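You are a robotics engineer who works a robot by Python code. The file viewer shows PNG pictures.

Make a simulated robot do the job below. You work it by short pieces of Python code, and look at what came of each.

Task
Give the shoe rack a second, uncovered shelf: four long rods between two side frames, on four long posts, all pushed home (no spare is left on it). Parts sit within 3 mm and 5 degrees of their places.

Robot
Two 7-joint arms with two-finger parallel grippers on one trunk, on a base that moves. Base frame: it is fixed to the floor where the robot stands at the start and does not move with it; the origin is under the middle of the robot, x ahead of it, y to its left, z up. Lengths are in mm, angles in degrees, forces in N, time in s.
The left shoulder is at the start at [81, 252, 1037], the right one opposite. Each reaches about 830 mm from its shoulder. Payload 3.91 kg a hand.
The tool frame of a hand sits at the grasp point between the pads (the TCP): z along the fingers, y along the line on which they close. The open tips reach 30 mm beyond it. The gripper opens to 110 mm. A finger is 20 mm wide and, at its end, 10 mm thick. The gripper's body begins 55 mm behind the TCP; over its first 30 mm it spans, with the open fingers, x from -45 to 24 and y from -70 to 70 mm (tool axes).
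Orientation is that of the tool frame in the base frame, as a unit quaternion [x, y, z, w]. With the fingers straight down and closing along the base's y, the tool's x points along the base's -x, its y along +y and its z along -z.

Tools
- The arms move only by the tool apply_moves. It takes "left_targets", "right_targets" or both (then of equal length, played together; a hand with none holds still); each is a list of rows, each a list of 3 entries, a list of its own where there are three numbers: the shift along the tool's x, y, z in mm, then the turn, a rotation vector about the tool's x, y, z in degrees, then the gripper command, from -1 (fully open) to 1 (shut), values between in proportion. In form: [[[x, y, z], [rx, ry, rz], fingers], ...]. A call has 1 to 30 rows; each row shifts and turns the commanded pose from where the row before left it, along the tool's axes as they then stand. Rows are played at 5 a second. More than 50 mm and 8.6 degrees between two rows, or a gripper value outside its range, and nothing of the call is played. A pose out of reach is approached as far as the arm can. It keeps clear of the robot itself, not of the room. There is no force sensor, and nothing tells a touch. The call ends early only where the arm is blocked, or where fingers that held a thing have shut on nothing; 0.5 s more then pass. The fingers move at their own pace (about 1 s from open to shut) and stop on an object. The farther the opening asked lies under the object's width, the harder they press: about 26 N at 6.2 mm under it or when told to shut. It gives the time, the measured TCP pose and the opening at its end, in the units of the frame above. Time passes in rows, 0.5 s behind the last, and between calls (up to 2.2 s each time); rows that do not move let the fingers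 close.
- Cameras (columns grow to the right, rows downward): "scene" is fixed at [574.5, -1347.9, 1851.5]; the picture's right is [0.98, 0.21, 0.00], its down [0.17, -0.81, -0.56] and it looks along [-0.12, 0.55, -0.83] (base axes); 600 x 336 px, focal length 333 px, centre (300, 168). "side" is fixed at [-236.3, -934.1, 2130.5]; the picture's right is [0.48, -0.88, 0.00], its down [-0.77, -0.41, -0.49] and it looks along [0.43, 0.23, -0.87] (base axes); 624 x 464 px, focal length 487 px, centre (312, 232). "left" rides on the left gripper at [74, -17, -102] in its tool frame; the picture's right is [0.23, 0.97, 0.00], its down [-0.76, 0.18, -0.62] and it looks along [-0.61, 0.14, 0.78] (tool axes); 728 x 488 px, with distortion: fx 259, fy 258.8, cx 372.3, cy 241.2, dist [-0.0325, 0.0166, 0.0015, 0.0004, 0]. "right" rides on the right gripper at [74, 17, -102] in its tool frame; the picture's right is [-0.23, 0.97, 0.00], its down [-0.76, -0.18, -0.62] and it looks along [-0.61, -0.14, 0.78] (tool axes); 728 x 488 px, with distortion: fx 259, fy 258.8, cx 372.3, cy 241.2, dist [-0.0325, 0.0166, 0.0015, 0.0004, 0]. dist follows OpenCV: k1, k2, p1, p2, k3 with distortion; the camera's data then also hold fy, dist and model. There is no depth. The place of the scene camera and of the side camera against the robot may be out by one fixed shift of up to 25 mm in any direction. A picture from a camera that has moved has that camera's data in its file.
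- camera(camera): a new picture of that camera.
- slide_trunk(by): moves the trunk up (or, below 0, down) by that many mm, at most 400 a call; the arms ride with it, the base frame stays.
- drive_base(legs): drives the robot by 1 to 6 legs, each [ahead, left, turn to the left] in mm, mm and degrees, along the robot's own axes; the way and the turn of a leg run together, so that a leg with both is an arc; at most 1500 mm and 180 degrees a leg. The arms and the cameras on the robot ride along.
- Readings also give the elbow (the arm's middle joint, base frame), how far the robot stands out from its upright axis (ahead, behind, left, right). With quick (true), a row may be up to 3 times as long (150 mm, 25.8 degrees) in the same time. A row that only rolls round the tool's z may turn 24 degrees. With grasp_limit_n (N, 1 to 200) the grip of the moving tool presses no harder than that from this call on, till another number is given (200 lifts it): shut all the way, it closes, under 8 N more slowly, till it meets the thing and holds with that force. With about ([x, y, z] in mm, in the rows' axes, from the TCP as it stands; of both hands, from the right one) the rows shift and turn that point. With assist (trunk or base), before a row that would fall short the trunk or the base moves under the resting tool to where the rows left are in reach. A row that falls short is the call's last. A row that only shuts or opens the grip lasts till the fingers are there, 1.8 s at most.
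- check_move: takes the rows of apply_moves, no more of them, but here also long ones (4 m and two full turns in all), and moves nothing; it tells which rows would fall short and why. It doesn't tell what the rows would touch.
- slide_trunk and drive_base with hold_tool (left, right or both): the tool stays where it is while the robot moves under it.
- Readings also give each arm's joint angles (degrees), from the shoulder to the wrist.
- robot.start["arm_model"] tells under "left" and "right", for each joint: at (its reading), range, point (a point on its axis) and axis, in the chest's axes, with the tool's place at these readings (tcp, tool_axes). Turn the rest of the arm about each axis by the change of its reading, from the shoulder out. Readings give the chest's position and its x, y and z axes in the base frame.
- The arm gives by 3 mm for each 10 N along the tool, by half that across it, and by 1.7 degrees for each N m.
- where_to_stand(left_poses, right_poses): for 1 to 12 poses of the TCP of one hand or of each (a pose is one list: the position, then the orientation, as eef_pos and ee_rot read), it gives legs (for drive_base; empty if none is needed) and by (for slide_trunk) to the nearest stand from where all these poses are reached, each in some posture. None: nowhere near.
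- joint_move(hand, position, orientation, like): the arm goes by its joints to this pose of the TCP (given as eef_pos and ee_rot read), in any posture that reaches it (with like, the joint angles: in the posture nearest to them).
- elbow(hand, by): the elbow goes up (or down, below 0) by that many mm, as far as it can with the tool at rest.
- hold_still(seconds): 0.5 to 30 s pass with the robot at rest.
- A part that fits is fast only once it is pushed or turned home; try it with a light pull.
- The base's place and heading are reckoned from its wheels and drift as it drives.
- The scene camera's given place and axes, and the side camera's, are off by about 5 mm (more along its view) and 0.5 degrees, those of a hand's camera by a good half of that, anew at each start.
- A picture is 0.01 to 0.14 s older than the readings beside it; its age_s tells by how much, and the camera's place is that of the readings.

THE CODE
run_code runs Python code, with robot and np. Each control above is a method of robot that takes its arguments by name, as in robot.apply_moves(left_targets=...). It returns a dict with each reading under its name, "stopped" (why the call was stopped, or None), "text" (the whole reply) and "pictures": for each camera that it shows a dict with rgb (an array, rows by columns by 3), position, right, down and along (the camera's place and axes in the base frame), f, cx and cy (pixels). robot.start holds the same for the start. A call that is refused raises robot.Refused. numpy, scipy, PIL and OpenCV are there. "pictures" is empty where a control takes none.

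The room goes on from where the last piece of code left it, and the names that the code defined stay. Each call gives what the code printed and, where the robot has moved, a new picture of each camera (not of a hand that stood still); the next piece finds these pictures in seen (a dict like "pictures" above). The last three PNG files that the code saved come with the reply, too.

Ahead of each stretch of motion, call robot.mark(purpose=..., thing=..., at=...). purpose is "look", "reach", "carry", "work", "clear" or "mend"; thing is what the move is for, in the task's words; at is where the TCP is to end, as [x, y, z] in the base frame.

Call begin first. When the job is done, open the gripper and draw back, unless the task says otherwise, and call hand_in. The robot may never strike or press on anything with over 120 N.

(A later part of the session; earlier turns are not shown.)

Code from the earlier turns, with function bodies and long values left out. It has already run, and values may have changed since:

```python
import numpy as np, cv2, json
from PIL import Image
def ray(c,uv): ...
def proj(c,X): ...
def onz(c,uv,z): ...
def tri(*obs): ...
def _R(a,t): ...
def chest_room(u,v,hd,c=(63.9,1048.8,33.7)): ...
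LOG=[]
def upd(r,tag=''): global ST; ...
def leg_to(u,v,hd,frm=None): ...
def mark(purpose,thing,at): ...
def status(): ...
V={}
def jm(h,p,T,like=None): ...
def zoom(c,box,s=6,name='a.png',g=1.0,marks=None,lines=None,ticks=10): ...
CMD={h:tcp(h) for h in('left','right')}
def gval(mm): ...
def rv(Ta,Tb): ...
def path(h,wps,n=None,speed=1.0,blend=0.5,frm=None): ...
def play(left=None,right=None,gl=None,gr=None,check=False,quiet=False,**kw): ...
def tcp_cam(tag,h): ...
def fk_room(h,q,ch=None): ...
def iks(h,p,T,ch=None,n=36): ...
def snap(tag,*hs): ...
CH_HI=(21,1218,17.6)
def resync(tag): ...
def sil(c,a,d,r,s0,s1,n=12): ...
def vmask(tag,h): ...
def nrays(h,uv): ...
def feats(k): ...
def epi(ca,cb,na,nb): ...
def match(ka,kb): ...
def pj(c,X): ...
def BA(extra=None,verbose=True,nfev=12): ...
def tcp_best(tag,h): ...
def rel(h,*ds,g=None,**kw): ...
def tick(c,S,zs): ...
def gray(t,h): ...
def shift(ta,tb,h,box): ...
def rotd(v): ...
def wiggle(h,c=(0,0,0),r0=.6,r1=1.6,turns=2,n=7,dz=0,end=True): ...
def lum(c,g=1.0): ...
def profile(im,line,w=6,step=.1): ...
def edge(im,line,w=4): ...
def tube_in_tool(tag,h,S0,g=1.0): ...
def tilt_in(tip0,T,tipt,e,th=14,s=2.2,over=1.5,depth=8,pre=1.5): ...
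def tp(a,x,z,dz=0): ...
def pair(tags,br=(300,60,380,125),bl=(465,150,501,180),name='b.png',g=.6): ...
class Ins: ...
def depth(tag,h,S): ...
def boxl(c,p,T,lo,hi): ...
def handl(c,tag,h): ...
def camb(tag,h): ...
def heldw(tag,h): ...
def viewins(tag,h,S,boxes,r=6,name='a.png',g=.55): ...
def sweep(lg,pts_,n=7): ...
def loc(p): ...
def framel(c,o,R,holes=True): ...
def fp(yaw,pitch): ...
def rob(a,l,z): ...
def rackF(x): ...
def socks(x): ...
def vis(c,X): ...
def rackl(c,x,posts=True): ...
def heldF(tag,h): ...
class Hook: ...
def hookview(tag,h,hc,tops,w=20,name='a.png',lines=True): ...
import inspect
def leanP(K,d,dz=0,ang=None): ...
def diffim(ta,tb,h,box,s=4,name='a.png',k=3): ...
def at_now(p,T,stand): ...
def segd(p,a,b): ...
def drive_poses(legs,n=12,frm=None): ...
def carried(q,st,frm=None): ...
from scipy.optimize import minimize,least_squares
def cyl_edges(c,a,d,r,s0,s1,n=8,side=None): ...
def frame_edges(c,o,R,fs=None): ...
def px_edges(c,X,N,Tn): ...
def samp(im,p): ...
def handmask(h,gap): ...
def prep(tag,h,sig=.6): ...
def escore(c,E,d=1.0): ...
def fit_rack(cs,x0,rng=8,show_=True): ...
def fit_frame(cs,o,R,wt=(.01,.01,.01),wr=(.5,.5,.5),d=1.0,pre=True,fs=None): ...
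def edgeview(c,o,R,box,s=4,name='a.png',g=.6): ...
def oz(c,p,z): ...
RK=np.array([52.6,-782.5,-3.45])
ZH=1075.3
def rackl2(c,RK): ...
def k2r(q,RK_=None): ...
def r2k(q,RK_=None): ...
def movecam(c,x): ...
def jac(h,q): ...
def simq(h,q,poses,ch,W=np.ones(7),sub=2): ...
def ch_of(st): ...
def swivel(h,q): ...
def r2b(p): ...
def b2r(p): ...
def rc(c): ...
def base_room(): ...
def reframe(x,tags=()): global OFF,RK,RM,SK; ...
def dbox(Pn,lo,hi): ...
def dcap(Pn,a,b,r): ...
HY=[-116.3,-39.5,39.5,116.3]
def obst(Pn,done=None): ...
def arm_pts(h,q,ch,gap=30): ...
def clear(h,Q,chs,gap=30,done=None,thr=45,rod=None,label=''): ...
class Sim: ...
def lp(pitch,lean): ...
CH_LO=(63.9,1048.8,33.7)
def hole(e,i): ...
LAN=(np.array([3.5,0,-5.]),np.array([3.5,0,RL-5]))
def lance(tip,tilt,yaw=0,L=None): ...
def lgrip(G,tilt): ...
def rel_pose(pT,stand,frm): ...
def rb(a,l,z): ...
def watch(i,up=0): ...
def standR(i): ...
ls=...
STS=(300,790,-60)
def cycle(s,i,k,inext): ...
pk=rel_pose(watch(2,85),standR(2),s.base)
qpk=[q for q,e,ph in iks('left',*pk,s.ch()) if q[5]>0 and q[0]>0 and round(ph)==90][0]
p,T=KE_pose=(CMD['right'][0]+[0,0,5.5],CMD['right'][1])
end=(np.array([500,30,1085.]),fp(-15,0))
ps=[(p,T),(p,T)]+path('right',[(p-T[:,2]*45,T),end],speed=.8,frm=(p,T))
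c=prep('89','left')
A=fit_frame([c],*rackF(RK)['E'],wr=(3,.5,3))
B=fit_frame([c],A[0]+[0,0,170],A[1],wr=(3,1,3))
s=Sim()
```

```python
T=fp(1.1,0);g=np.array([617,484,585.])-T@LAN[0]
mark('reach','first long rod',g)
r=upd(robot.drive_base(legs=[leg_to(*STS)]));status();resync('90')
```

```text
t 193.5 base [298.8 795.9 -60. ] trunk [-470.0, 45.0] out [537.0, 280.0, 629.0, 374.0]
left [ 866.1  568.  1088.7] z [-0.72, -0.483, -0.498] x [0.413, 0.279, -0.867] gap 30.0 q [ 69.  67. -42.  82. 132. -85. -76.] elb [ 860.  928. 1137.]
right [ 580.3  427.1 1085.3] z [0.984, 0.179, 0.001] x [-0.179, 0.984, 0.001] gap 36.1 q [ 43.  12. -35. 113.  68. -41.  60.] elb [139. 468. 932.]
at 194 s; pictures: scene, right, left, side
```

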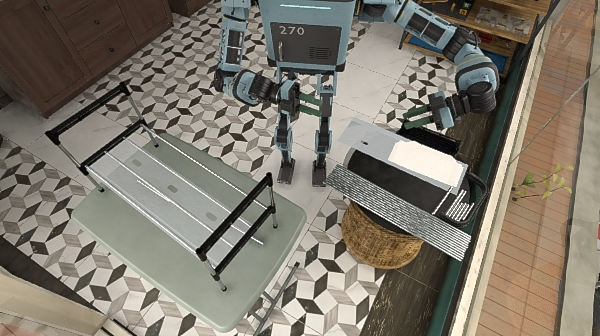

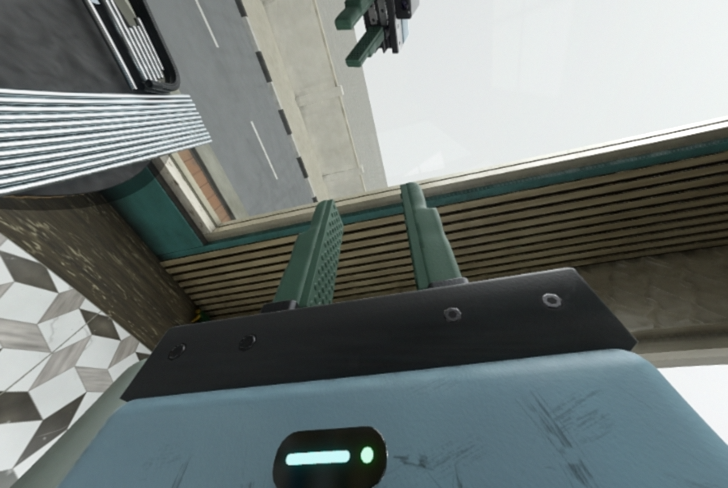

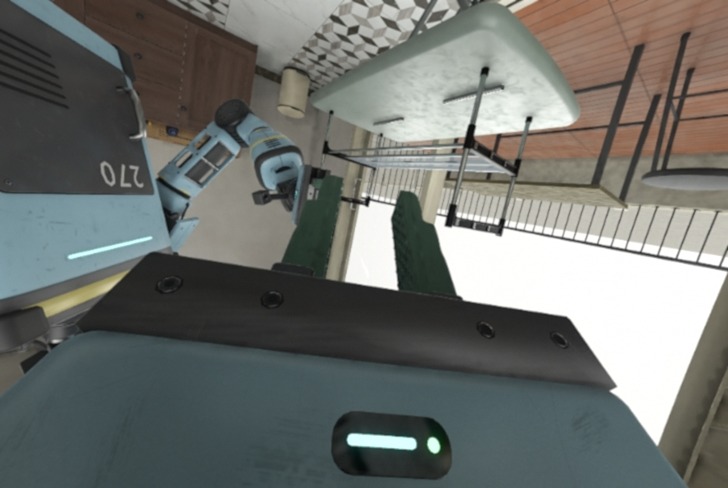

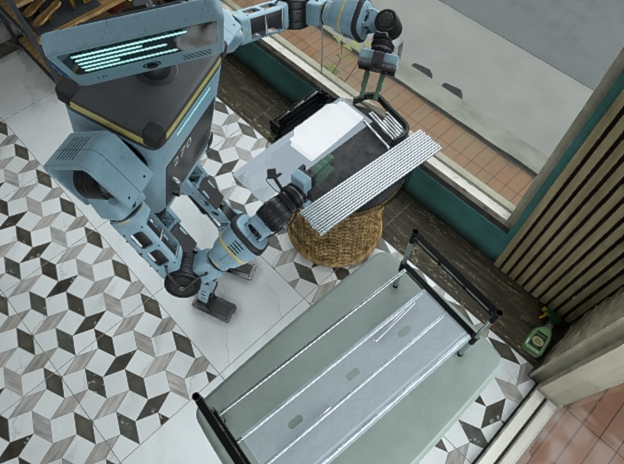

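```python
def fit_rack(cs,x0=(0,0,0),rng=8,show_=True,tops='',yawr=None):
    x0=np.array(x0,float);lv=[(e,0) for e in'WE']+[(e,170.3) for e in tops]
    def sc(x,d=1.0):
        F_=rackF(x[:3]);return sum(escore(c,frame_edges(c,F_[e][0]+[0,0,x[3]+dz],F_[e][1]),d) for c in cs for e,dz in lv)
    F0=rackF(x0);E0=[(c,[np.vstack(z) for z in zip(*[frame_edges(c,F0[e][0]+[0,0,dz],F0[e][1]) for e,dz in lv])]) for c in cs];best=[]
    mid=np.mean([c['position'] for c in cs],0);yr=yawr or rng/8
    for dy in np.arange(-yr,yr+.01,.25):
        Rz=_R(2,np.radians(dy));E1=[(c,((E[0]-mid)@Rz.T+mid,E[1],E[2])) for c,E in E0];o=Rz@(F0['W'][0]-mid)+mid
        for du in np.arange(-rng,rng+.1,2):
            for dv in np.arange(-rng,rng+.1,2):
                best.append((sum(escore(c,(E[0]+[du,dv,0],E[1],E[2]),1.6) for c,E in E1),[o[0]+du,o[1]+dv,x0[2]+dy,0]))
    x=np.array(max(best)[1]);r=minimize(lambda x:-sc(x)+.1*(x[3]-.5)**2,x,method='Nelder-Mead',options=dict(initial_simplex=np.vstack([x,x+np.diag([1,1,.15,.7])]),xatol=.02,fatol=.002))
    if show_: print('rack',np.round(r.x,2).tolist(),'score',round(-r.fun,1),'was',round(sc(np.r_[x0,0]),1))
    return r.x
c=prep('90','left');x=fit_rack([c],rng=16,tops='WE')
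zoom(c,(290,50,560,250),5,'a.png',.7,lines=rackl2(c,x[:3]),ticks=20)
def standR(i): return (200,max(HY[i]+500,410),-90)
CH_LO=(56,1075,31.3)
def cycle(s,i,k,inext):
    s.trunk(CH_LO)
    tipW=np.array([617,484+10.8*k,585.]);T=fp(1.1,0);g=tipW-T@LAN[0]
    s.move('right',[(g-[80,0,-40],T),(g-[60,0,0],T),(g,T)],'to rod');print('   elbow',np.round(fk_room('right',s.q['right'],s.ch())[2][3]))
    s.rod['right']=LAN
    s.trunk(CH_HI)
    car=rel_pose(lance(hole('E',i)+[-40,0,65],10),standR(i),s.base)
    s.move('right',[car],'raise',gap=10);print('   ',car[0],s.pose('left')[0])
    s.drive(standR(i))
    s.move('left',[watch(i)],'watch',gap=100);s.move('right',[lance(hole('E',i),15)],'pre',gap=10);s.move('right',[lance(hole('E',i)+[24,0,0],5)],'ins',gap=10)
    p,T=s.pose('right');G=p+T@(LAN[0]+[0,0,80]);lg=lgrip(G,5)
    s.move('left',[(lg[0]+[40,0,50],lg[1]),lg],'lgrip');s.rod['right']=None
    yb=[-78,0,0,78][i];T=fp(0,0);b=np.array([-26,yb,ZH])
    s.move('right',[(p+[-75,0,0],T),(b-[35,0,0],T),(b,T)],'bar');s.move('left',[lgrip(hole('W',i)+[72,0,0],0)],'lower')
    s.done.append(i)
    s.move('right',[(b-[45,0,0],T),(b+[-45,20,110],fp(-10,0)),(np.array([150,s.base[1]-400,1200]),fp(-25,0))],'off');s.move('left',[(s.pose('left')[0]+[50,0,60],s.pose('left')[1]),rel_pose(watch(inext,85),standR(inext),s.base)],'park')
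    s.drive(STS)
s=Sim();pk=rel_pose(watch(2,85),standR(2),s.base);print(pk[0])
qpk=[q for q,e,ph in iks('left',*pk,s.ch()) if q[5]>0 and q[0]>0 and round(ph)==80][0];s.q['left']=qpk;print(qpk)
for i,k,n_ in((2,0,1),(1,1,0),(0,2,3),(3,3,3)): cycle(s,i,k,n_);print()
```

```text
sw 2 lim [(2, 12)] min|q6| 39 dq 1 {'rods:finger': (-5, 2), 'rods:ROD': (-10, 0), 'stool:finger': (42, 0), 'stool:ROD': (0, 0)}
raise right 16 q [76, 48, -26, 88, 134, -81, 39] sw 40 lim [] min|q6| 30 dq 14 {}
    [ 338.6  237.7 1249.9] [ 868.   554.  1223.8]
drive left 12 q [140, 62, -104, 85, -58, 93, -65] sw 79 lim [] min|q6| 93 dq 0 {}
drive right 12 q [76, 48, -26, 88, 134, -81, 39] sw 40 lim [] min|q6| 81 dq 0 {}
watch left 3 q [134, 66, -107, 91, -61, 83, -66] sw 84 lim [] min|q6| 83 dq 5 {}
pre right 3 q [79, 45, -31, 93, 127, -77, 44] sw 44 lim [] min|q6| 77 dq 3 {'E:ROD': (-9, 2)}
ins right 4 q [60, 43, -27, 93, 131, -71, 27] sw 45 lim [] min|q6| 71 dq 7 {'E:ROD': (-15, 3), 'W:finger': (23, 3), 'W:body': (35, 3), 'W:ROD': (39, 3)}
lgrip left 13 q [123, 18, -102, 92, -59, 34, -31] sw 113 lim [] min|q6| 34 dq 5 {}
bar right 5 q [58, 38, -26, 75, 134, -80, 13] sw 41 lim [] min|q6| 73 dq 8 {'W:finger': (3, 4)}
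lower left 3 q [122, 14, -107, 90, -62, 33, -30] sw 117 lim [] min|q6| 33 dq 2 {}
off right 11 q [66, 48, -45, 139, 53, -29, 113] sw 64 lim [(4, 5)] min|q6| 22 dq 34 {'W:finger': (9, 0), 'rod2:finger': (31, 0), 'W:body': (43, 7)}
park left 13 q [142, 61, -106, 84, -57, 93, -65] sw 80 lim [] min|q6| 35 dq 6 {'rod2:finger': (7, 0), 'rod2:scam': (33, 0)}
drive left 12 q [142, 61, -106, 84, -57, 93, -65] sw 80 lim [] min|q6| 93 dq 0 {}
drive right 12 q [66, 48, -45, 139, 53, -29, 113] sw 64 lim [(4, 5)] min|q6| 29 dq 0 {}

trunk left 10 q [154, 67, -100, 92, -59, 95, -60] sw 63 lim [] min|q6| 93 dq 1 {}
trunk right 10 q [74, 47, -40, 145, 50, -35, 116] sw 62 lim [(4, -1)] min|q6| 29 dq 1 {}
to rod right 14 q [49, 5, -69, 60, 15, 27, 95] sw 55 lim [(4, -1)] min|q6| 0 dq 12 {'rods:finger': (9, 13), 'stool:finger': (35, 13)}
   elbow [171. 504. 749.]
trunk left 10 q [142, 61, -106, 84, -57, 93, -65] sw 80 lim [] min|q6| 93 dq 1 {}
trunk right 10 q [41, 2, -72, 51, 17, 31, 98] sw 53 lim [] min|q6| 27 dq 1 {'rods:finger': (-5, 2), 'rods:ROD': (-10, 0), 'stool:finger': (35, 3), 'stool:ROD': (0, 0)}
raise right 16 q [137, 60, -120, 88, 5, 66, 181] sw 95 lim [(7, -9)] min|q6| 13 dq 13 {}
    [ 340.3  231.8 1249.9] [ 869.5  548.7 1227. ]
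drive left 12 q [142, 61, -106, 84, -57, 93, -65] sw 80 lim [] min|q6| 93 dq 0 {}
drive right 12 q [137, 60, -120, 88, 5, 66, 181] sw 95 lim [(7, -9)] min|q6| 66 dq 0 {}
watch left 3 q [135, 66, -109, 91, -61, 83, -67] sw 85 lim [] min|q6| 83 dq 5 {'rod2:finger': (28, 2)}
pre right 3 q [138, 56, -121, 93, 2, 58, 184] sw 100 lim [(7, -12)] min|q6| 58 dq 4 {'E:ROD': (-9, 2)}
ins right 4 q [118, 57, -116, 93, 11, 56, 162] sw 102 lim [(7, -8)] min|q6| 56 dq 7 {'E:ROD': (-15, 3), 'W:finger': (23, 3), 'W:body': (35, 3), 'W:ROD': (39, 3)}
lgrip left 13 q [124, 18, -103, 92, -57, 33, -32] sw 114 lim [] min|q6| 33 dq 5 {}
bar right 5 q [110, 64, -117, 96, 13, 61, 151] sw 102 lim [(7, 11)] min|q6| 60 dq 7 {'W:finger': (3, 4), 'rod2:finger': (27, 4)}
lower left 3 q [123, 14, -108, 90, -60, 32, -31] sw 119 lim [] min|q6| 32 dq 2 {'rod2:finger': (41, 2), 'rod2:body': (28, 2)}
off right 10 q [87, 57, -70, 139, 28, -18, 145] sw 81 lim [(4, 5), (7, 4)] min|q6| 6 dq 21 {'W:finger': (10, 0), 'rod2:finger': (31, 0), 'rod1:finger': (31, 0)}
park left 13 q [141, 57, -108, 77, -56, 92, -69] sw 84 lim [] min|q6| 34 dq 6 {'rod2:body': (43, 0), 'rod1:finger': (7, 0), 'rod1:scam': (33, 0)}
drive left 12 q [141, 57, -108, 77, -56, 92, -69] sw 84 lim [] min|q6| 92 dq 0 {}
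drive right 12 q [87, 57, -70, 139, 28, -18, 145] sw 81 lim [(4, 5)] min|q6| 18 dq 0 {}

trunk left 10 q [154, 62, -102, 86, -58, 94, -64] sw 67 lim [] min|q6| 92 dq 2 {}
trunk right 10 q [95, 57, -64, 145, 29, -24, 144] sw 80 lim [(4, -1)] min|q6| 18 dq 1 {}
to rod right 14 q [39, 0, -51, 61, -24, 27, 117] sw 34 lim [(4, -1)] min|q6| 1 dq 12 {'rods:finger': (9, 13), 'stool:finger': (27, 13), 'rods:body': (45, 13)}
   elbow [170. 559. 737.]
trunk left 10 q [141, 57, -108, 77, -56, 92, -69] sw 84 lim [] min|q6| 92 dq 2 {}
trunk right 10 q [31, -2, -51, 53, -21, 31, 117] sw 29 lim [] min|q6| 27 dq 1 {'rods:finger': (-5, 2), 'rods:ROD': (-10, 0), 'rods:body': (45, 4), 'stool:finger': (27, 0), 'stool:ROD': (0, 0)}
raise right 16 q [112, 58, -83, 81, -14, 70, 195] sw 77 lim [(7, -23)] min|q6| 12 dq 12 {}
    [ 353.4  209.1 1249.9] [ 882.7  525.9 1227. ]
drive left 12 q [141, 57, -108, 77, -56, 92, -69] sw 84 lim [] min|q6| 92 dq 0 {}
drive right 12 q [112, 58, -83, 81, -14, 70, 195] sw 77 lim [(7, -23)] min|q6| 70 dq 0 {}
watch left 3 q [134, 61, -110, 85, -59, 82, -70] sw 88 lim [] min|q6| 82 dq 5 {'rod1:finger': (27, 2)}
pre right 3 q [114, 55, -86, 86, -19, 63, 199] sw 81 lim [(7, -27)] min|q6| 63 dq 3 {'E:ROD': (-9, 2)}
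ins right 4 q [95, 55, -83, 86, -10, 59, 179] sw 83 lim [(7, -24)] min|q6| 59 dq 7 {'E:ROD': (-15, 3), 'W:finger': (18, 3), 'W:body': (35, 3), 'W:ROD': (36, 3)}
lgrip left 13 q [122, 16, -103, 85, -52, 36, -39] sw 113 lim [] min|q6| 36 dq 5 {}
bar right 5 q [85, 62, -82, 90, -4, 62, 166] sw 86 lim [(7, -5)] min|q6| 62 dq 6 {'W:finger': (3, 4), 'rod1:finger': (26, 4)}
lower left 3 q [121, 12, -107, 83, -55, 35, -38] sw 117 lim [] min|q6| 35 dq 2 {'rod1:finger': (39, 2), 'rod1:body': (27, 2)}
off right 10 q [108, 58, -93, 139, -9, -16, 187] sw 93 lim [(4, 5), (7, -16)] min|q6| 6 dq 14 {'W:finger': (10, 0), 'rod1:finger': (31, 0), 'rod0:finger': (31, 0)}
park left 13 q [145, 61, -110, 84, -56, 92, -66] sw 82 lim [] min|q6| 37 dq 5 {'rod1:finger': (43, 0), 'rod1:body': (42, 0), 'rod0:finger': (7, 0), 'rod0:scam': (33, 0)}
drive left 12 q [145, 61, -110, 84, -56, 92, -66] sw 82 lim [] min|q6| 92 dq 0 {}
drive right 12 q [108, 58, -93, 139, -9, -16, 187] sw 93 lim [(4, 5), (7, -15)] min|q6| 16 dq 0 {}

trunk left 10 q [157, 66, -104, 92, -57, 94, -61] sw 65 lim [] min|q6| 92 dq 1 {}
trunk right 10 q [122, 60, -92, 145, -5, -20, 184] sw 95 lim [(4, -1), (7, -15)] min|q6| 16 dq 2 {}
to rod right 14 q [61, 6, -96, 62, -118, -36, 248] sw 83 lim [(4, -1), (7, -76)] min|q6| 15 dq 19 {'rods:finger': (9, 13), 'stool:finger': (20, 13), 'rods:body': (44, 13)}
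   elbow [193. 456. 773.]
trunk left 10 q [145, 61, -110, 84, -56, 92, -66] sw 82 lim [] min|q6| 92 dq 1 {}
trunk right 10 q [52, 3, -101, 54, -117, -39, 255] sw 82 lim [(7, -83)] min|q6| 36 dq 1 {'rods:finger': (-5, 2), 'rods:ROD': (-10, 0), 'rods:body': (44, 0), 'stool:finger': (20, 0), 'stool:ROD': (0, 0)}
raise right 16 q [154, 51, -148, 88, -156, -70, 347] sw 115 lim [(3, -1), (5, 8), (7, -175)] min|q6| 20 dq 12 {}
    [ 340.3  231.8 1249.9] [ 869.5  548.7 1227. ]
drive left 12 q [145, 61, -110, 84, -56, 92, -66] sw 82 lim [] min|q6| 92 dq 0 {}
drive right 12 q [154, 51, -148, 88, -156, -70, 347] sw 115 lim [(3, -1), (5, 8), (7, -175)] min|q6| 70 dq 0 {}
watch left 3 q [138, 65, -113, 91, -59, 81, -67] sw 87 lim [] min|q6| 81 dq 5 {'rod2:finger': (39, 2)}
pre right 3 q [154, 46, -147, 93, -156, -62, 347] sw 120 lim [(3, -1), (5, 8), (7, -175)] min|q6| 62 dq 4 {'E:ROD': (-9, 2)}
ins right 4 q [134, 49, -141, 93, -150, -61, 328] sw 119 lim [(3, 0), (5, 9), (7, -172)] min|q6| 60 dq 7 {'E:ROD': (-15, 3), 'W:finger': (19, 3), 'W:body': (35, 3), 'W:ROD': (36, 3)}
lgrip left 13 q [125, 18, -106, 92, -54, 32, -34] sw 117 lim [] min|q6| 32 dq 5 {}
bar right 5 q [120, 45, -139, 76, -147, -74, 323] sw 123 lim [(3, 5), (7, -156)] min|q6| 64 dq 8 {'W:finger': (3, 4), 'rod2:finger': (26, 4)}
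lower left 3 q [124, 13, -110, 90, -56, 30, -33] sw 121 lim [] min|q6| 30 dq 2 {'rod2:finger': (42, 2), 'rod2:body': (43, 2)}
off right 11 q [-119, 135, 140, 139, 56, -32, 108] sw 59 lim [(1, -53), (3, 4), (4, 0), (7, -160)] min|q6| 8 dq 246 {'W:finger': (9, 0), 'rod2:finger': (30, 0), 'rod3:finger': (30, 0)}
park left 13 q [146, 61, -112, 84, -55, 91, -66] sw 83 lim [] min|q6| 32 dq 6 {'rod2:finger': (45, 0), 'rod3:finger': (7, 0), 'rod3:scam': (33, 0)}
drive left 12 q [146, 61, -112, 84, -55, 91, -66] sw 83 lim [] min|q6| 91 dq 0 {}
drive right 12 q [-119, 135, 140, 139, 56, -32, 108] sw 59 lim [(1, -53), (3, 7), (4, 5)] min|q6| 32 dq 0 {}
at 194 s; pictures: a.png
```

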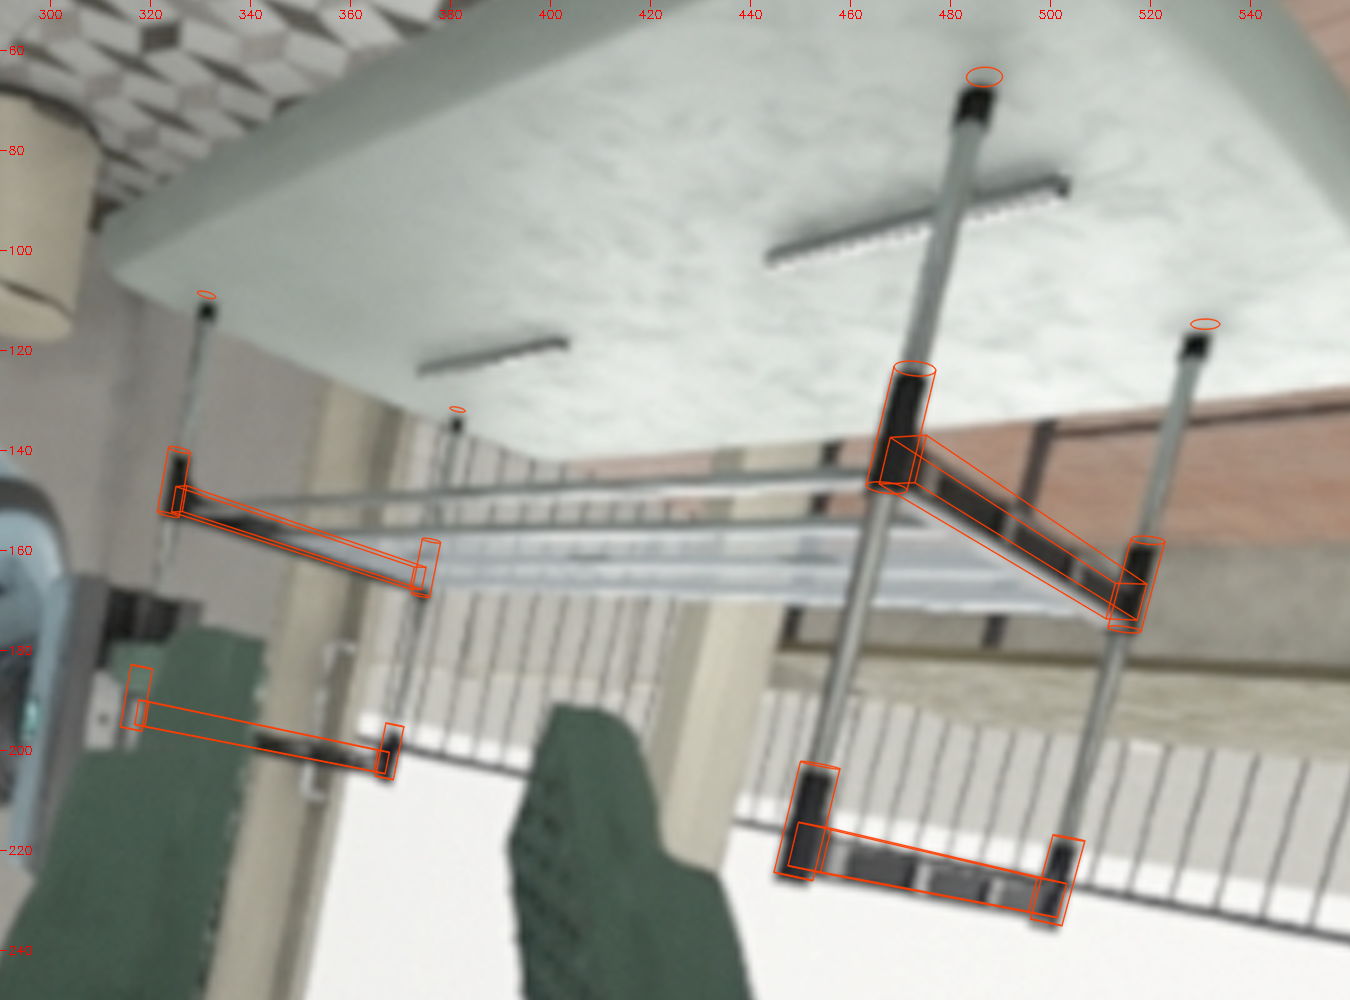

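```python
print(x);reframe(x[:3],['90'])
s=Sim();pk=rel_pose(watch(2,85),standR(2),s.base);qpk=[q for q,e,ph in iks('left',*pk,s.ch()) if q[5]>0 and q[0]>0 and round(ph)==80][0]
mark('reach','first long rod (left hand made ready to take it over)',pk[0])
r=jm('left',*pk,like=qpk);print(r['text'][:300])
T=fp(1.1,0);g=np.array([617,484,585.])-T@LAN[0]
mark('reach','first long rod',g)
r=upd(robot.slide_trunk(by=-145));resync('91');status()
s=Sim();print(s.c);so=(g+[-85,0,50],T);s.move('right',[so],'standoff')
```

```text
[14.3  4.   0.5  1.3]
clock: 199.7
left_eef_pos: [762.6, -639.1, 1226.8]
left_ee_rot: [-0.019, 0.981, -0.049, -0.188]
left_finger_gap: 30.0
left_joint angles: [137.7, 61.0, -100.7, 84.0, -58.9, 93.6, -64.0]
left_elbow: [906.4, -339.2, 1303.3]
right_eef_pos: [448.1, -623.7, 1084.3]
right_ee_rot: [0.567, 0.422, 0.423, 0.56
t 202.1 base [291.8 789.2 -60.6] trunk [-325.0, 190.0] out [547.0, 312.0, 608.0, 366.0]
left [ 859.2  542.5 1082.7] z [-0.286, -0.253, -0.924] x [-0.821, -0.432, 0.372] gap 30.0 q [118.  62. -48.  92. -73. 112. -52.] elb [ 888.  833. 1068.]
right [571.  415.7 939.9] z [0.985, 0.17, 0.001] x [-0.17, 0.985, -0.003] gap 36.1 q [ 53.  10. -33. 121.  60. -46.  65.] elb [145. 456. 762.]
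(np.float64(59.64307729312789), np.float64(1071.2), np.float64(32.310008998000306))
standoff right 8 q [24, 6, -34, 88, 112, -30, -24] sw 20 lim [] min|q6| 17 dq 22 {}
at 202 s; pictures: scene, right, left, side
```

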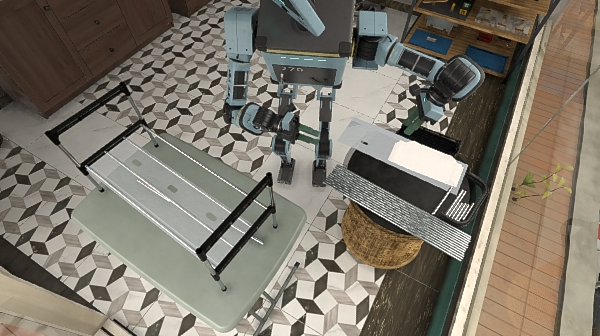

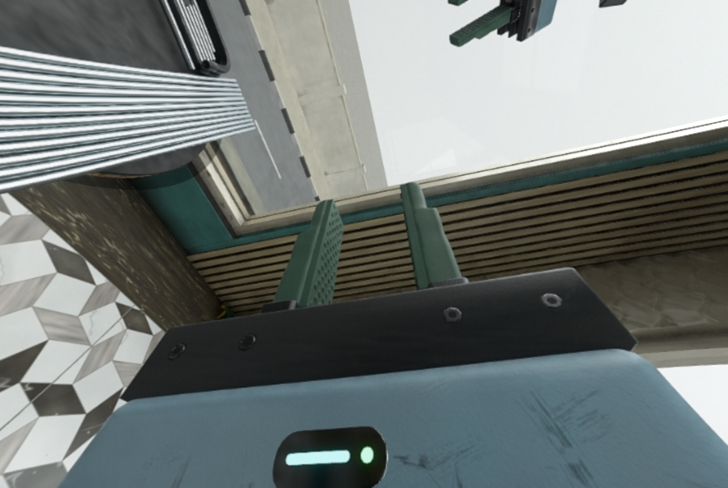

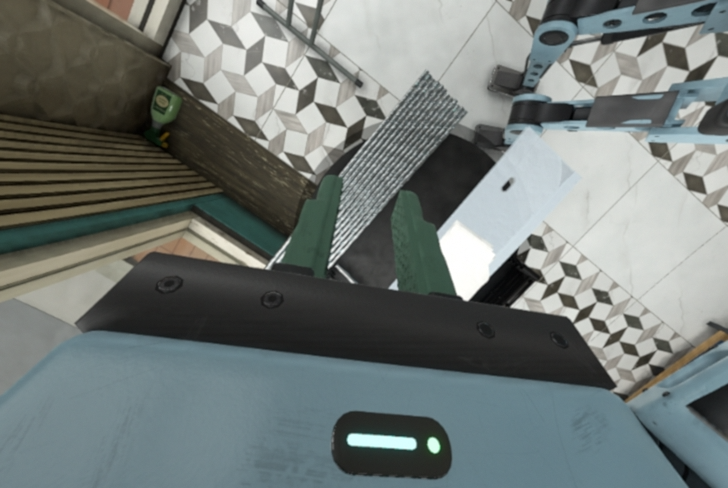

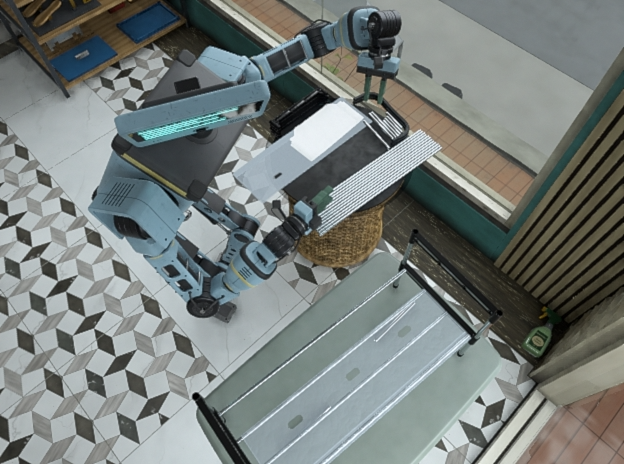

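```python
cl=camb('91','left');print(oz(cl,(428,71),585))
play(right=path('right',[so],speed=.7),gr=gval(30))
snap('92');cl=camb('92','left');cr=camb('92','right')
tips=np.array([[617,484+10.78*k,585.] for k in range(12)])
zoom(cl,(390,40,490,140),9,'a.png',.8,marks=proj(cl,tips));zoom(cr,(120,0,420,250),4,'b.png',.8,marks=proj(cr,tips));
```

```text
[611. 483. 585.]
right t 204.6 at [536.3 482.7 632.2] err [-0.7  2.1 -2.8] rot [0.2, 0.17, 0.02] gap 30.3 q [ 23.   5. -32.  88. 111. -31. -24.] elb [ 86. 615. 724.]
at 205 s; pictures: scene, right, side, a.png, b.png
```

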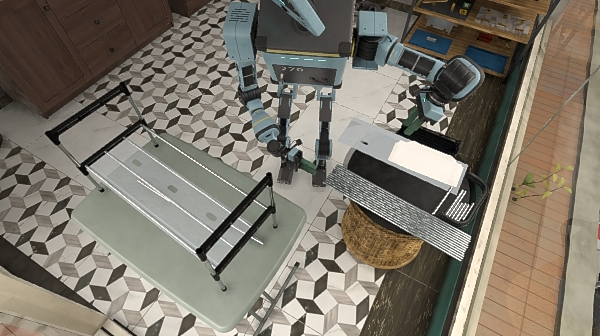

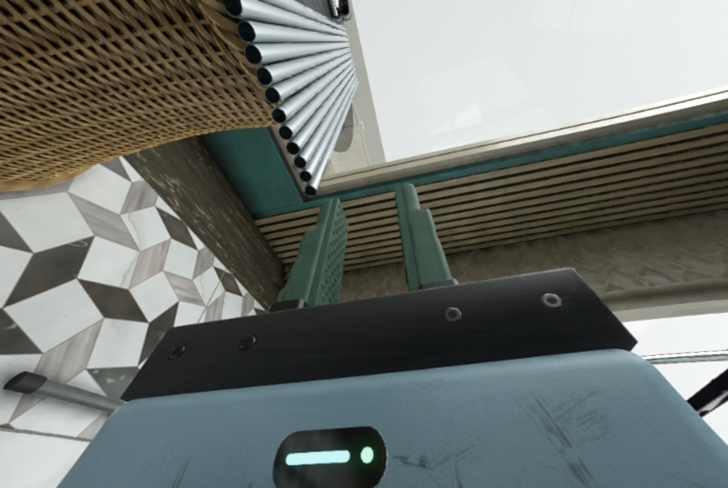

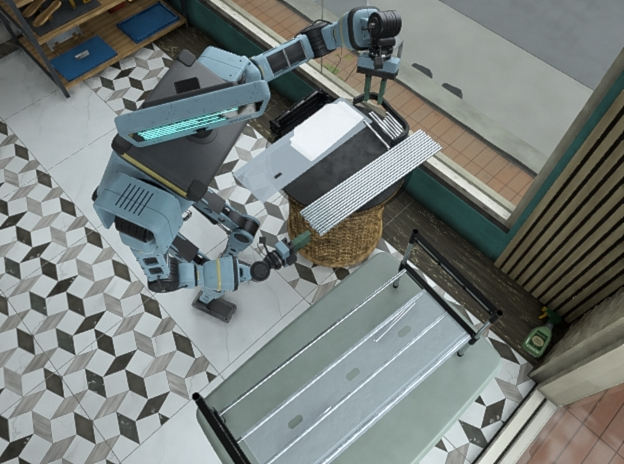

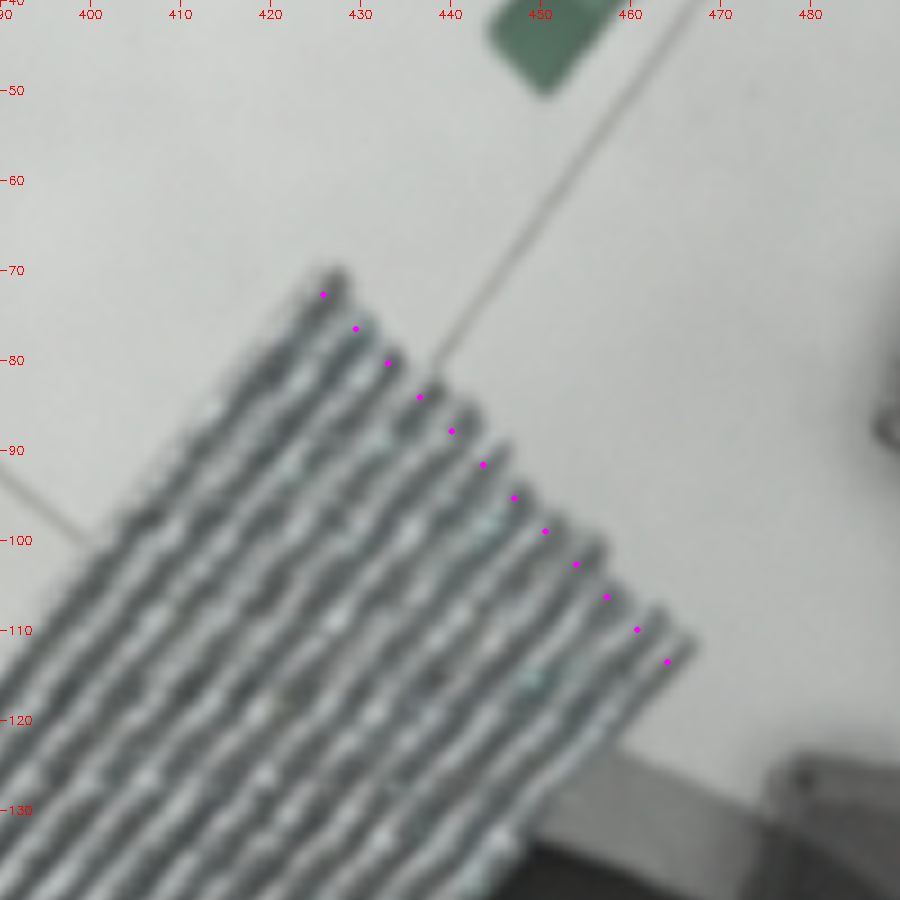

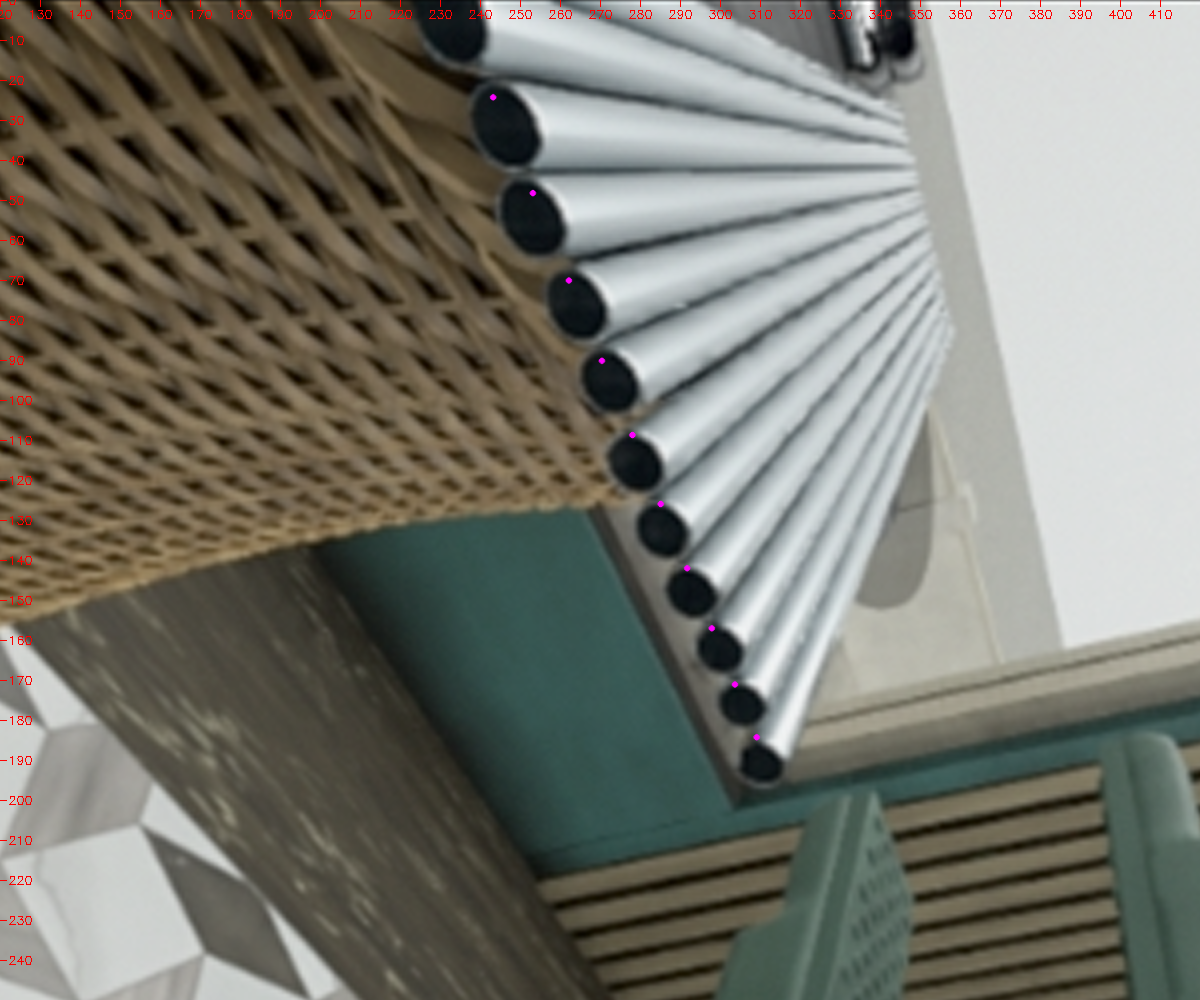

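```python
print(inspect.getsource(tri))
UR=[(310.3,190.8),(305.3,176.3),(299.8,162.3),(292.8,148.3),(285.5,132.7),(278.8,115.5),(272.3,95.2),(264.2,76.3),(253,54.2)]
UL=[(427.2,70.6),(430.3,75.7),(434,79.4),(438.3,82.7),(442.3,85.3),(445.8,89.7),(448.3,94),(452,97.5),(456.5,100)]
def tri2(obs,w=None):
    A_=np.zeros((3,3));b_=np.zeros(3);w=w or [1]*len(obs);Ms=[]
    for (c,u),wi in zip(obs,w):
        d=np.ravel(ray(c,u));d=d/np.linalg.norm(d);M=np.eye(3)-np.outer(d,d);A_+=wi*M;b_+=wi*M@c['position'];Ms.append(M)
    X=np.linalg.solve(A_,b_);return X,[round(float(np.linalg.norm(M@(X-c['position']))),2) for M,(c,u) in zip(Ms,obs)]
TIPS=[]
for a,b in zip(UR,UL): X,e_=tri2([(cr,a),(cl,b)],[10,1]);TIPS.append(X);print(X,e_,oz(cr,a,585))
Image.fromarray(np.hstack([zoom(V['90']['right'],(180,85,230,155),10,None,.8),zoom(V['91']['right'],(225,70,275,140),10,None,.8)])).save('a.png')
print(tcp_best('92','right')[0]-CMD['right'][0],tcp_cam('92','right')[0]-CMD['right'][0])
```

```text
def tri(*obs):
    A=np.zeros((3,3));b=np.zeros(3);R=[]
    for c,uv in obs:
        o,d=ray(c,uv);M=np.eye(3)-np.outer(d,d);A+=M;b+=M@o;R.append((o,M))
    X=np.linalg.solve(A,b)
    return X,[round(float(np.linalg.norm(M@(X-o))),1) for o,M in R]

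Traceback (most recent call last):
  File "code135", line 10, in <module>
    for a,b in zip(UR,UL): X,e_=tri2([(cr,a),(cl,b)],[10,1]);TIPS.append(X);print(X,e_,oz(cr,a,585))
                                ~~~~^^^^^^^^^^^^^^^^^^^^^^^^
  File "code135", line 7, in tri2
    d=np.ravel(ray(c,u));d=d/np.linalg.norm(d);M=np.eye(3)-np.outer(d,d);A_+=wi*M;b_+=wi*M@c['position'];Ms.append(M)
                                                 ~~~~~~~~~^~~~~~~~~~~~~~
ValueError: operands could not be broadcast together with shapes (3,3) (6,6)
at 205 s; pictures: none, as the robot has not moved
```

```python
def tri2(obs,w=None):
    A_=np.zeros((3,3));b_=np.zeros(3);w=w or [1]*len(obs);Ms=[]
    for (c,u),wi in zip(obs,w):
        d=ray(c,u)[1];M=np.eye(3)-np.outer(d,d);A_+=wi*M;b_+=wi*M@c['position'];Ms.append(M)
    X=np.linalg.solve(A_,b_);return X,[round(float(np.linalg.norm(M@(X-c['position']))),2) for M,(c,u) in zip(Ms,obs)]
TIPS=[]
for a,b in zip(UR,UL): X,e_=tri2([(cr,a),(cl,b)],[10,1]);TIPS.append(X);print(X,e_,oz(cr,a,585))
Image.fromarray(np.hstack([zoom(V['90']['right'],(180,85,230,155),10,None,.8),zoom(V['91']['right'],(225,70,275,140),10,None,.8)])).save('a.png')
print(tcp_best('92','right')[0]-CMD['right'][0],tcp_cam('92','right')[0]-CMD['right'][0])
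```

```text
[611.8 481.1 585.8] [0.22, 2.18] [614. 480. 585.]
[614.  492.1 585.7] [0.29, 2.87] [616. 491. 585.]
[614.  502.9 585.9] [0.29, 2.86] [616. 502. 585.]
[612.2 513.7 585.8] [0.33, 3.32] [614. 513. 585.]
[610.4 524.5 585.9] [0.24, 2.35] [613. 524. 585.]
[611.2 535.1 585.9] [0.34, 3.41] [614. 534. 585.]
[613.8 546.3 586.1] [0.22, 2.23] [617. 546. 585.]
[613.3 556.6 586.1] [0.28, 2.82] [616. 556. 585.]
[610.3 567.6 586.1] [0.26, 2.63] [613. 567. 585.]
[-0.8  1.5 -1.8] [-0.9  0.8 -0.9]
at 205 s; pictures: a.png
```

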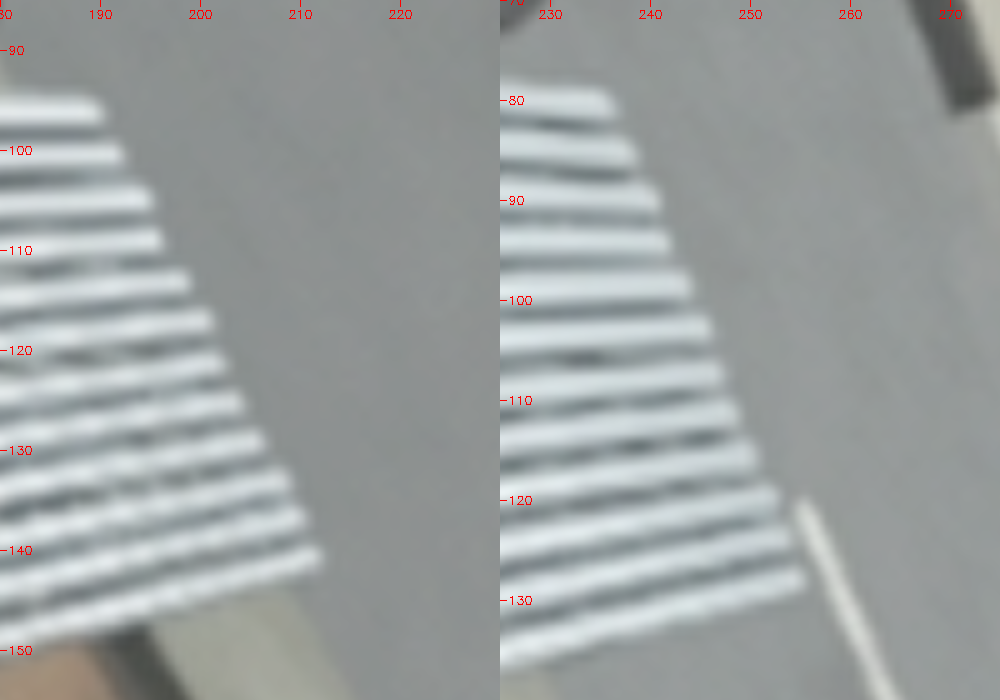

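```python
f1=onz(camb('90','right'),(211.5,141),585.8);f2=onz(camb('91','right'),(255,128),585.8);print(f1,f2,np.linalg.norm(f1-TIPS[0]),np.linalg.norm(f2-TIPS[0]))
d=(f1+f2)/2-TIPS[0];RYAW=np.degrees(np.arctan2(d[1],d[0]));print(RYAW,proj(cr,[(f1+f2)/2]))
T=fp(RYAW,0);g=TIPS[0]-T@LAN[0]
mark('reach','first long rod',g)
play(right=path('right',[(g-T[:,2]*50,T),(g,T)],speed=.35))
snap('93');cr=camb('93','right');p,Tt=tcp_best('93','right');print('tip in tool',Tt.T@(TIPS[0]-p))
zoom(cr,(280,20,460,250),5,'a.png',.8,marks=proj(cr,np.array(TIPS)));
```

```text
[1246.   487.7  585.8] [1247.6  487.5  585.8] 634.2133041276074 635.7916418725907
0.5848450812643692 [[356.7  83.2]]
right t 206.7 at [615.2 478.  585. ] err [-1.7  0.3 -0.8] rot [0.02, 0.18, -0.0] gap 30.3 q [ 33. -10. -26.  61. 114. -38. -40.] elb [190. 607. 738.]
tip in tool [ 3.1  0.5 -3.1]
at 207 s; pictures: scene, right, side, a.png
```

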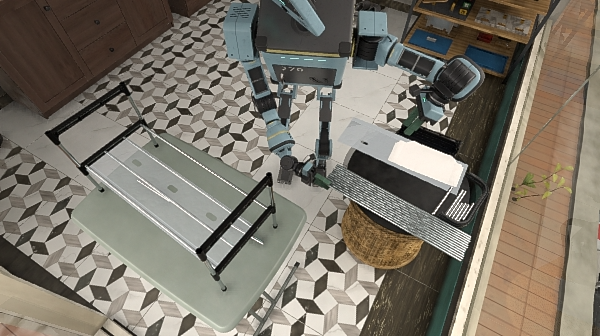

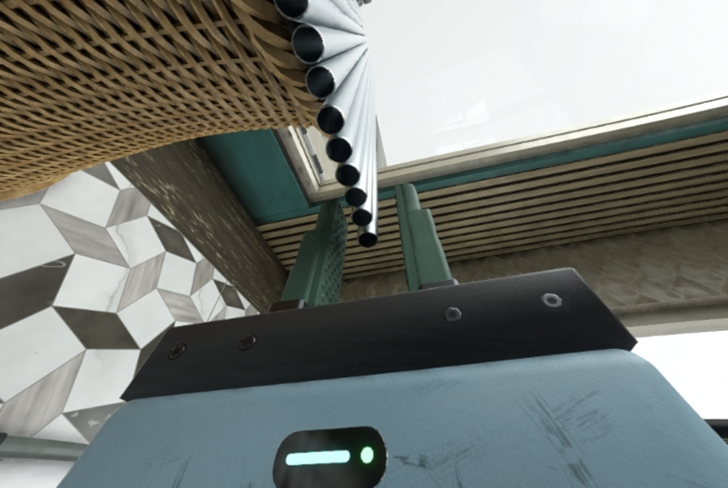

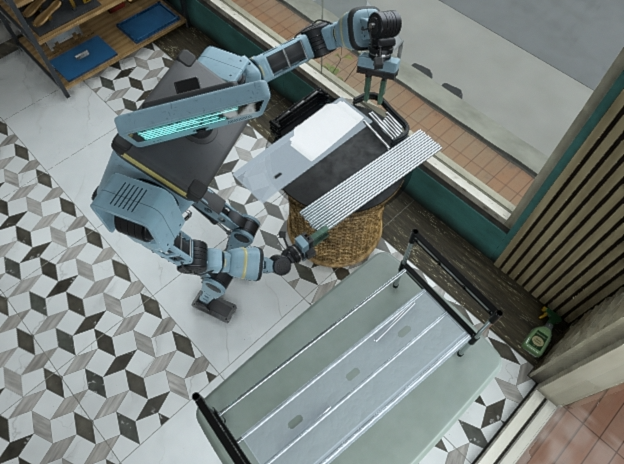

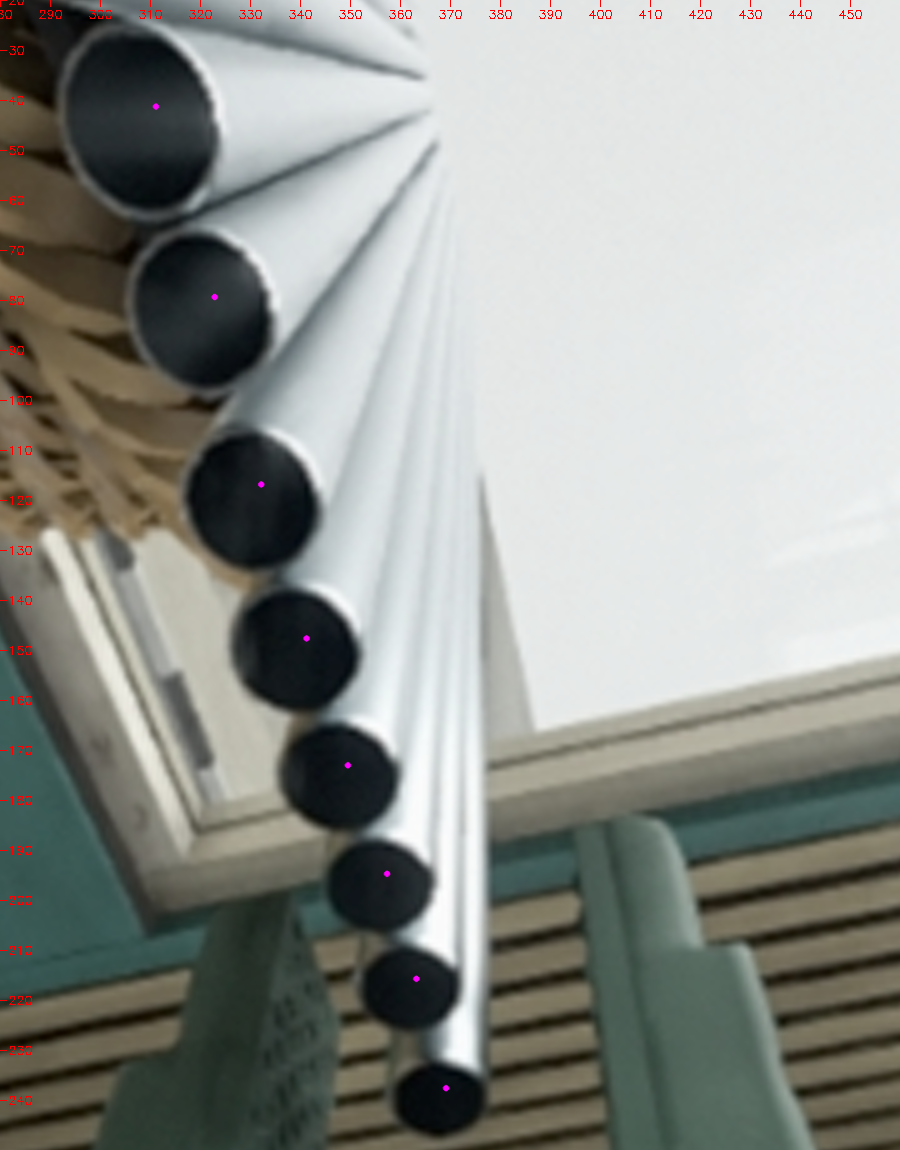

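```python
p,T=CMD['right']
play(right=[(p,T)],gr=1,quiet=True)
mark('carry','first long rod to the east side frame',lance(hole('E',2),15)[0])
play(right=[(p+[0,-2,.7],T),(p+[0,-6,3],T),(p+[-2,-11,12],T),(p+[-8,-16,32],T),(p+[-14,-20,50],T)])
snap('94');cr=camb('94','right');p,Tt=tcp_best('94','right')
zoom(cr,(280,20,460,260),5,'a.png',1.0,lines=sil(cr,p+Tt@[2.3,0,-3.5],Tt[:,2],5,0,635,30));
```

```text
right t 208.7 at [602.6 458.2 635.4] err [-0.3  0.5 -0.4] rot [0.03, 0.36, 0.07] gap 8.7 q [ 33.  -2. -33.  77. 110. -30. -24.] elb [152. 589. 729.]
at 209 s; pictures: scene, right, side, a.png
```

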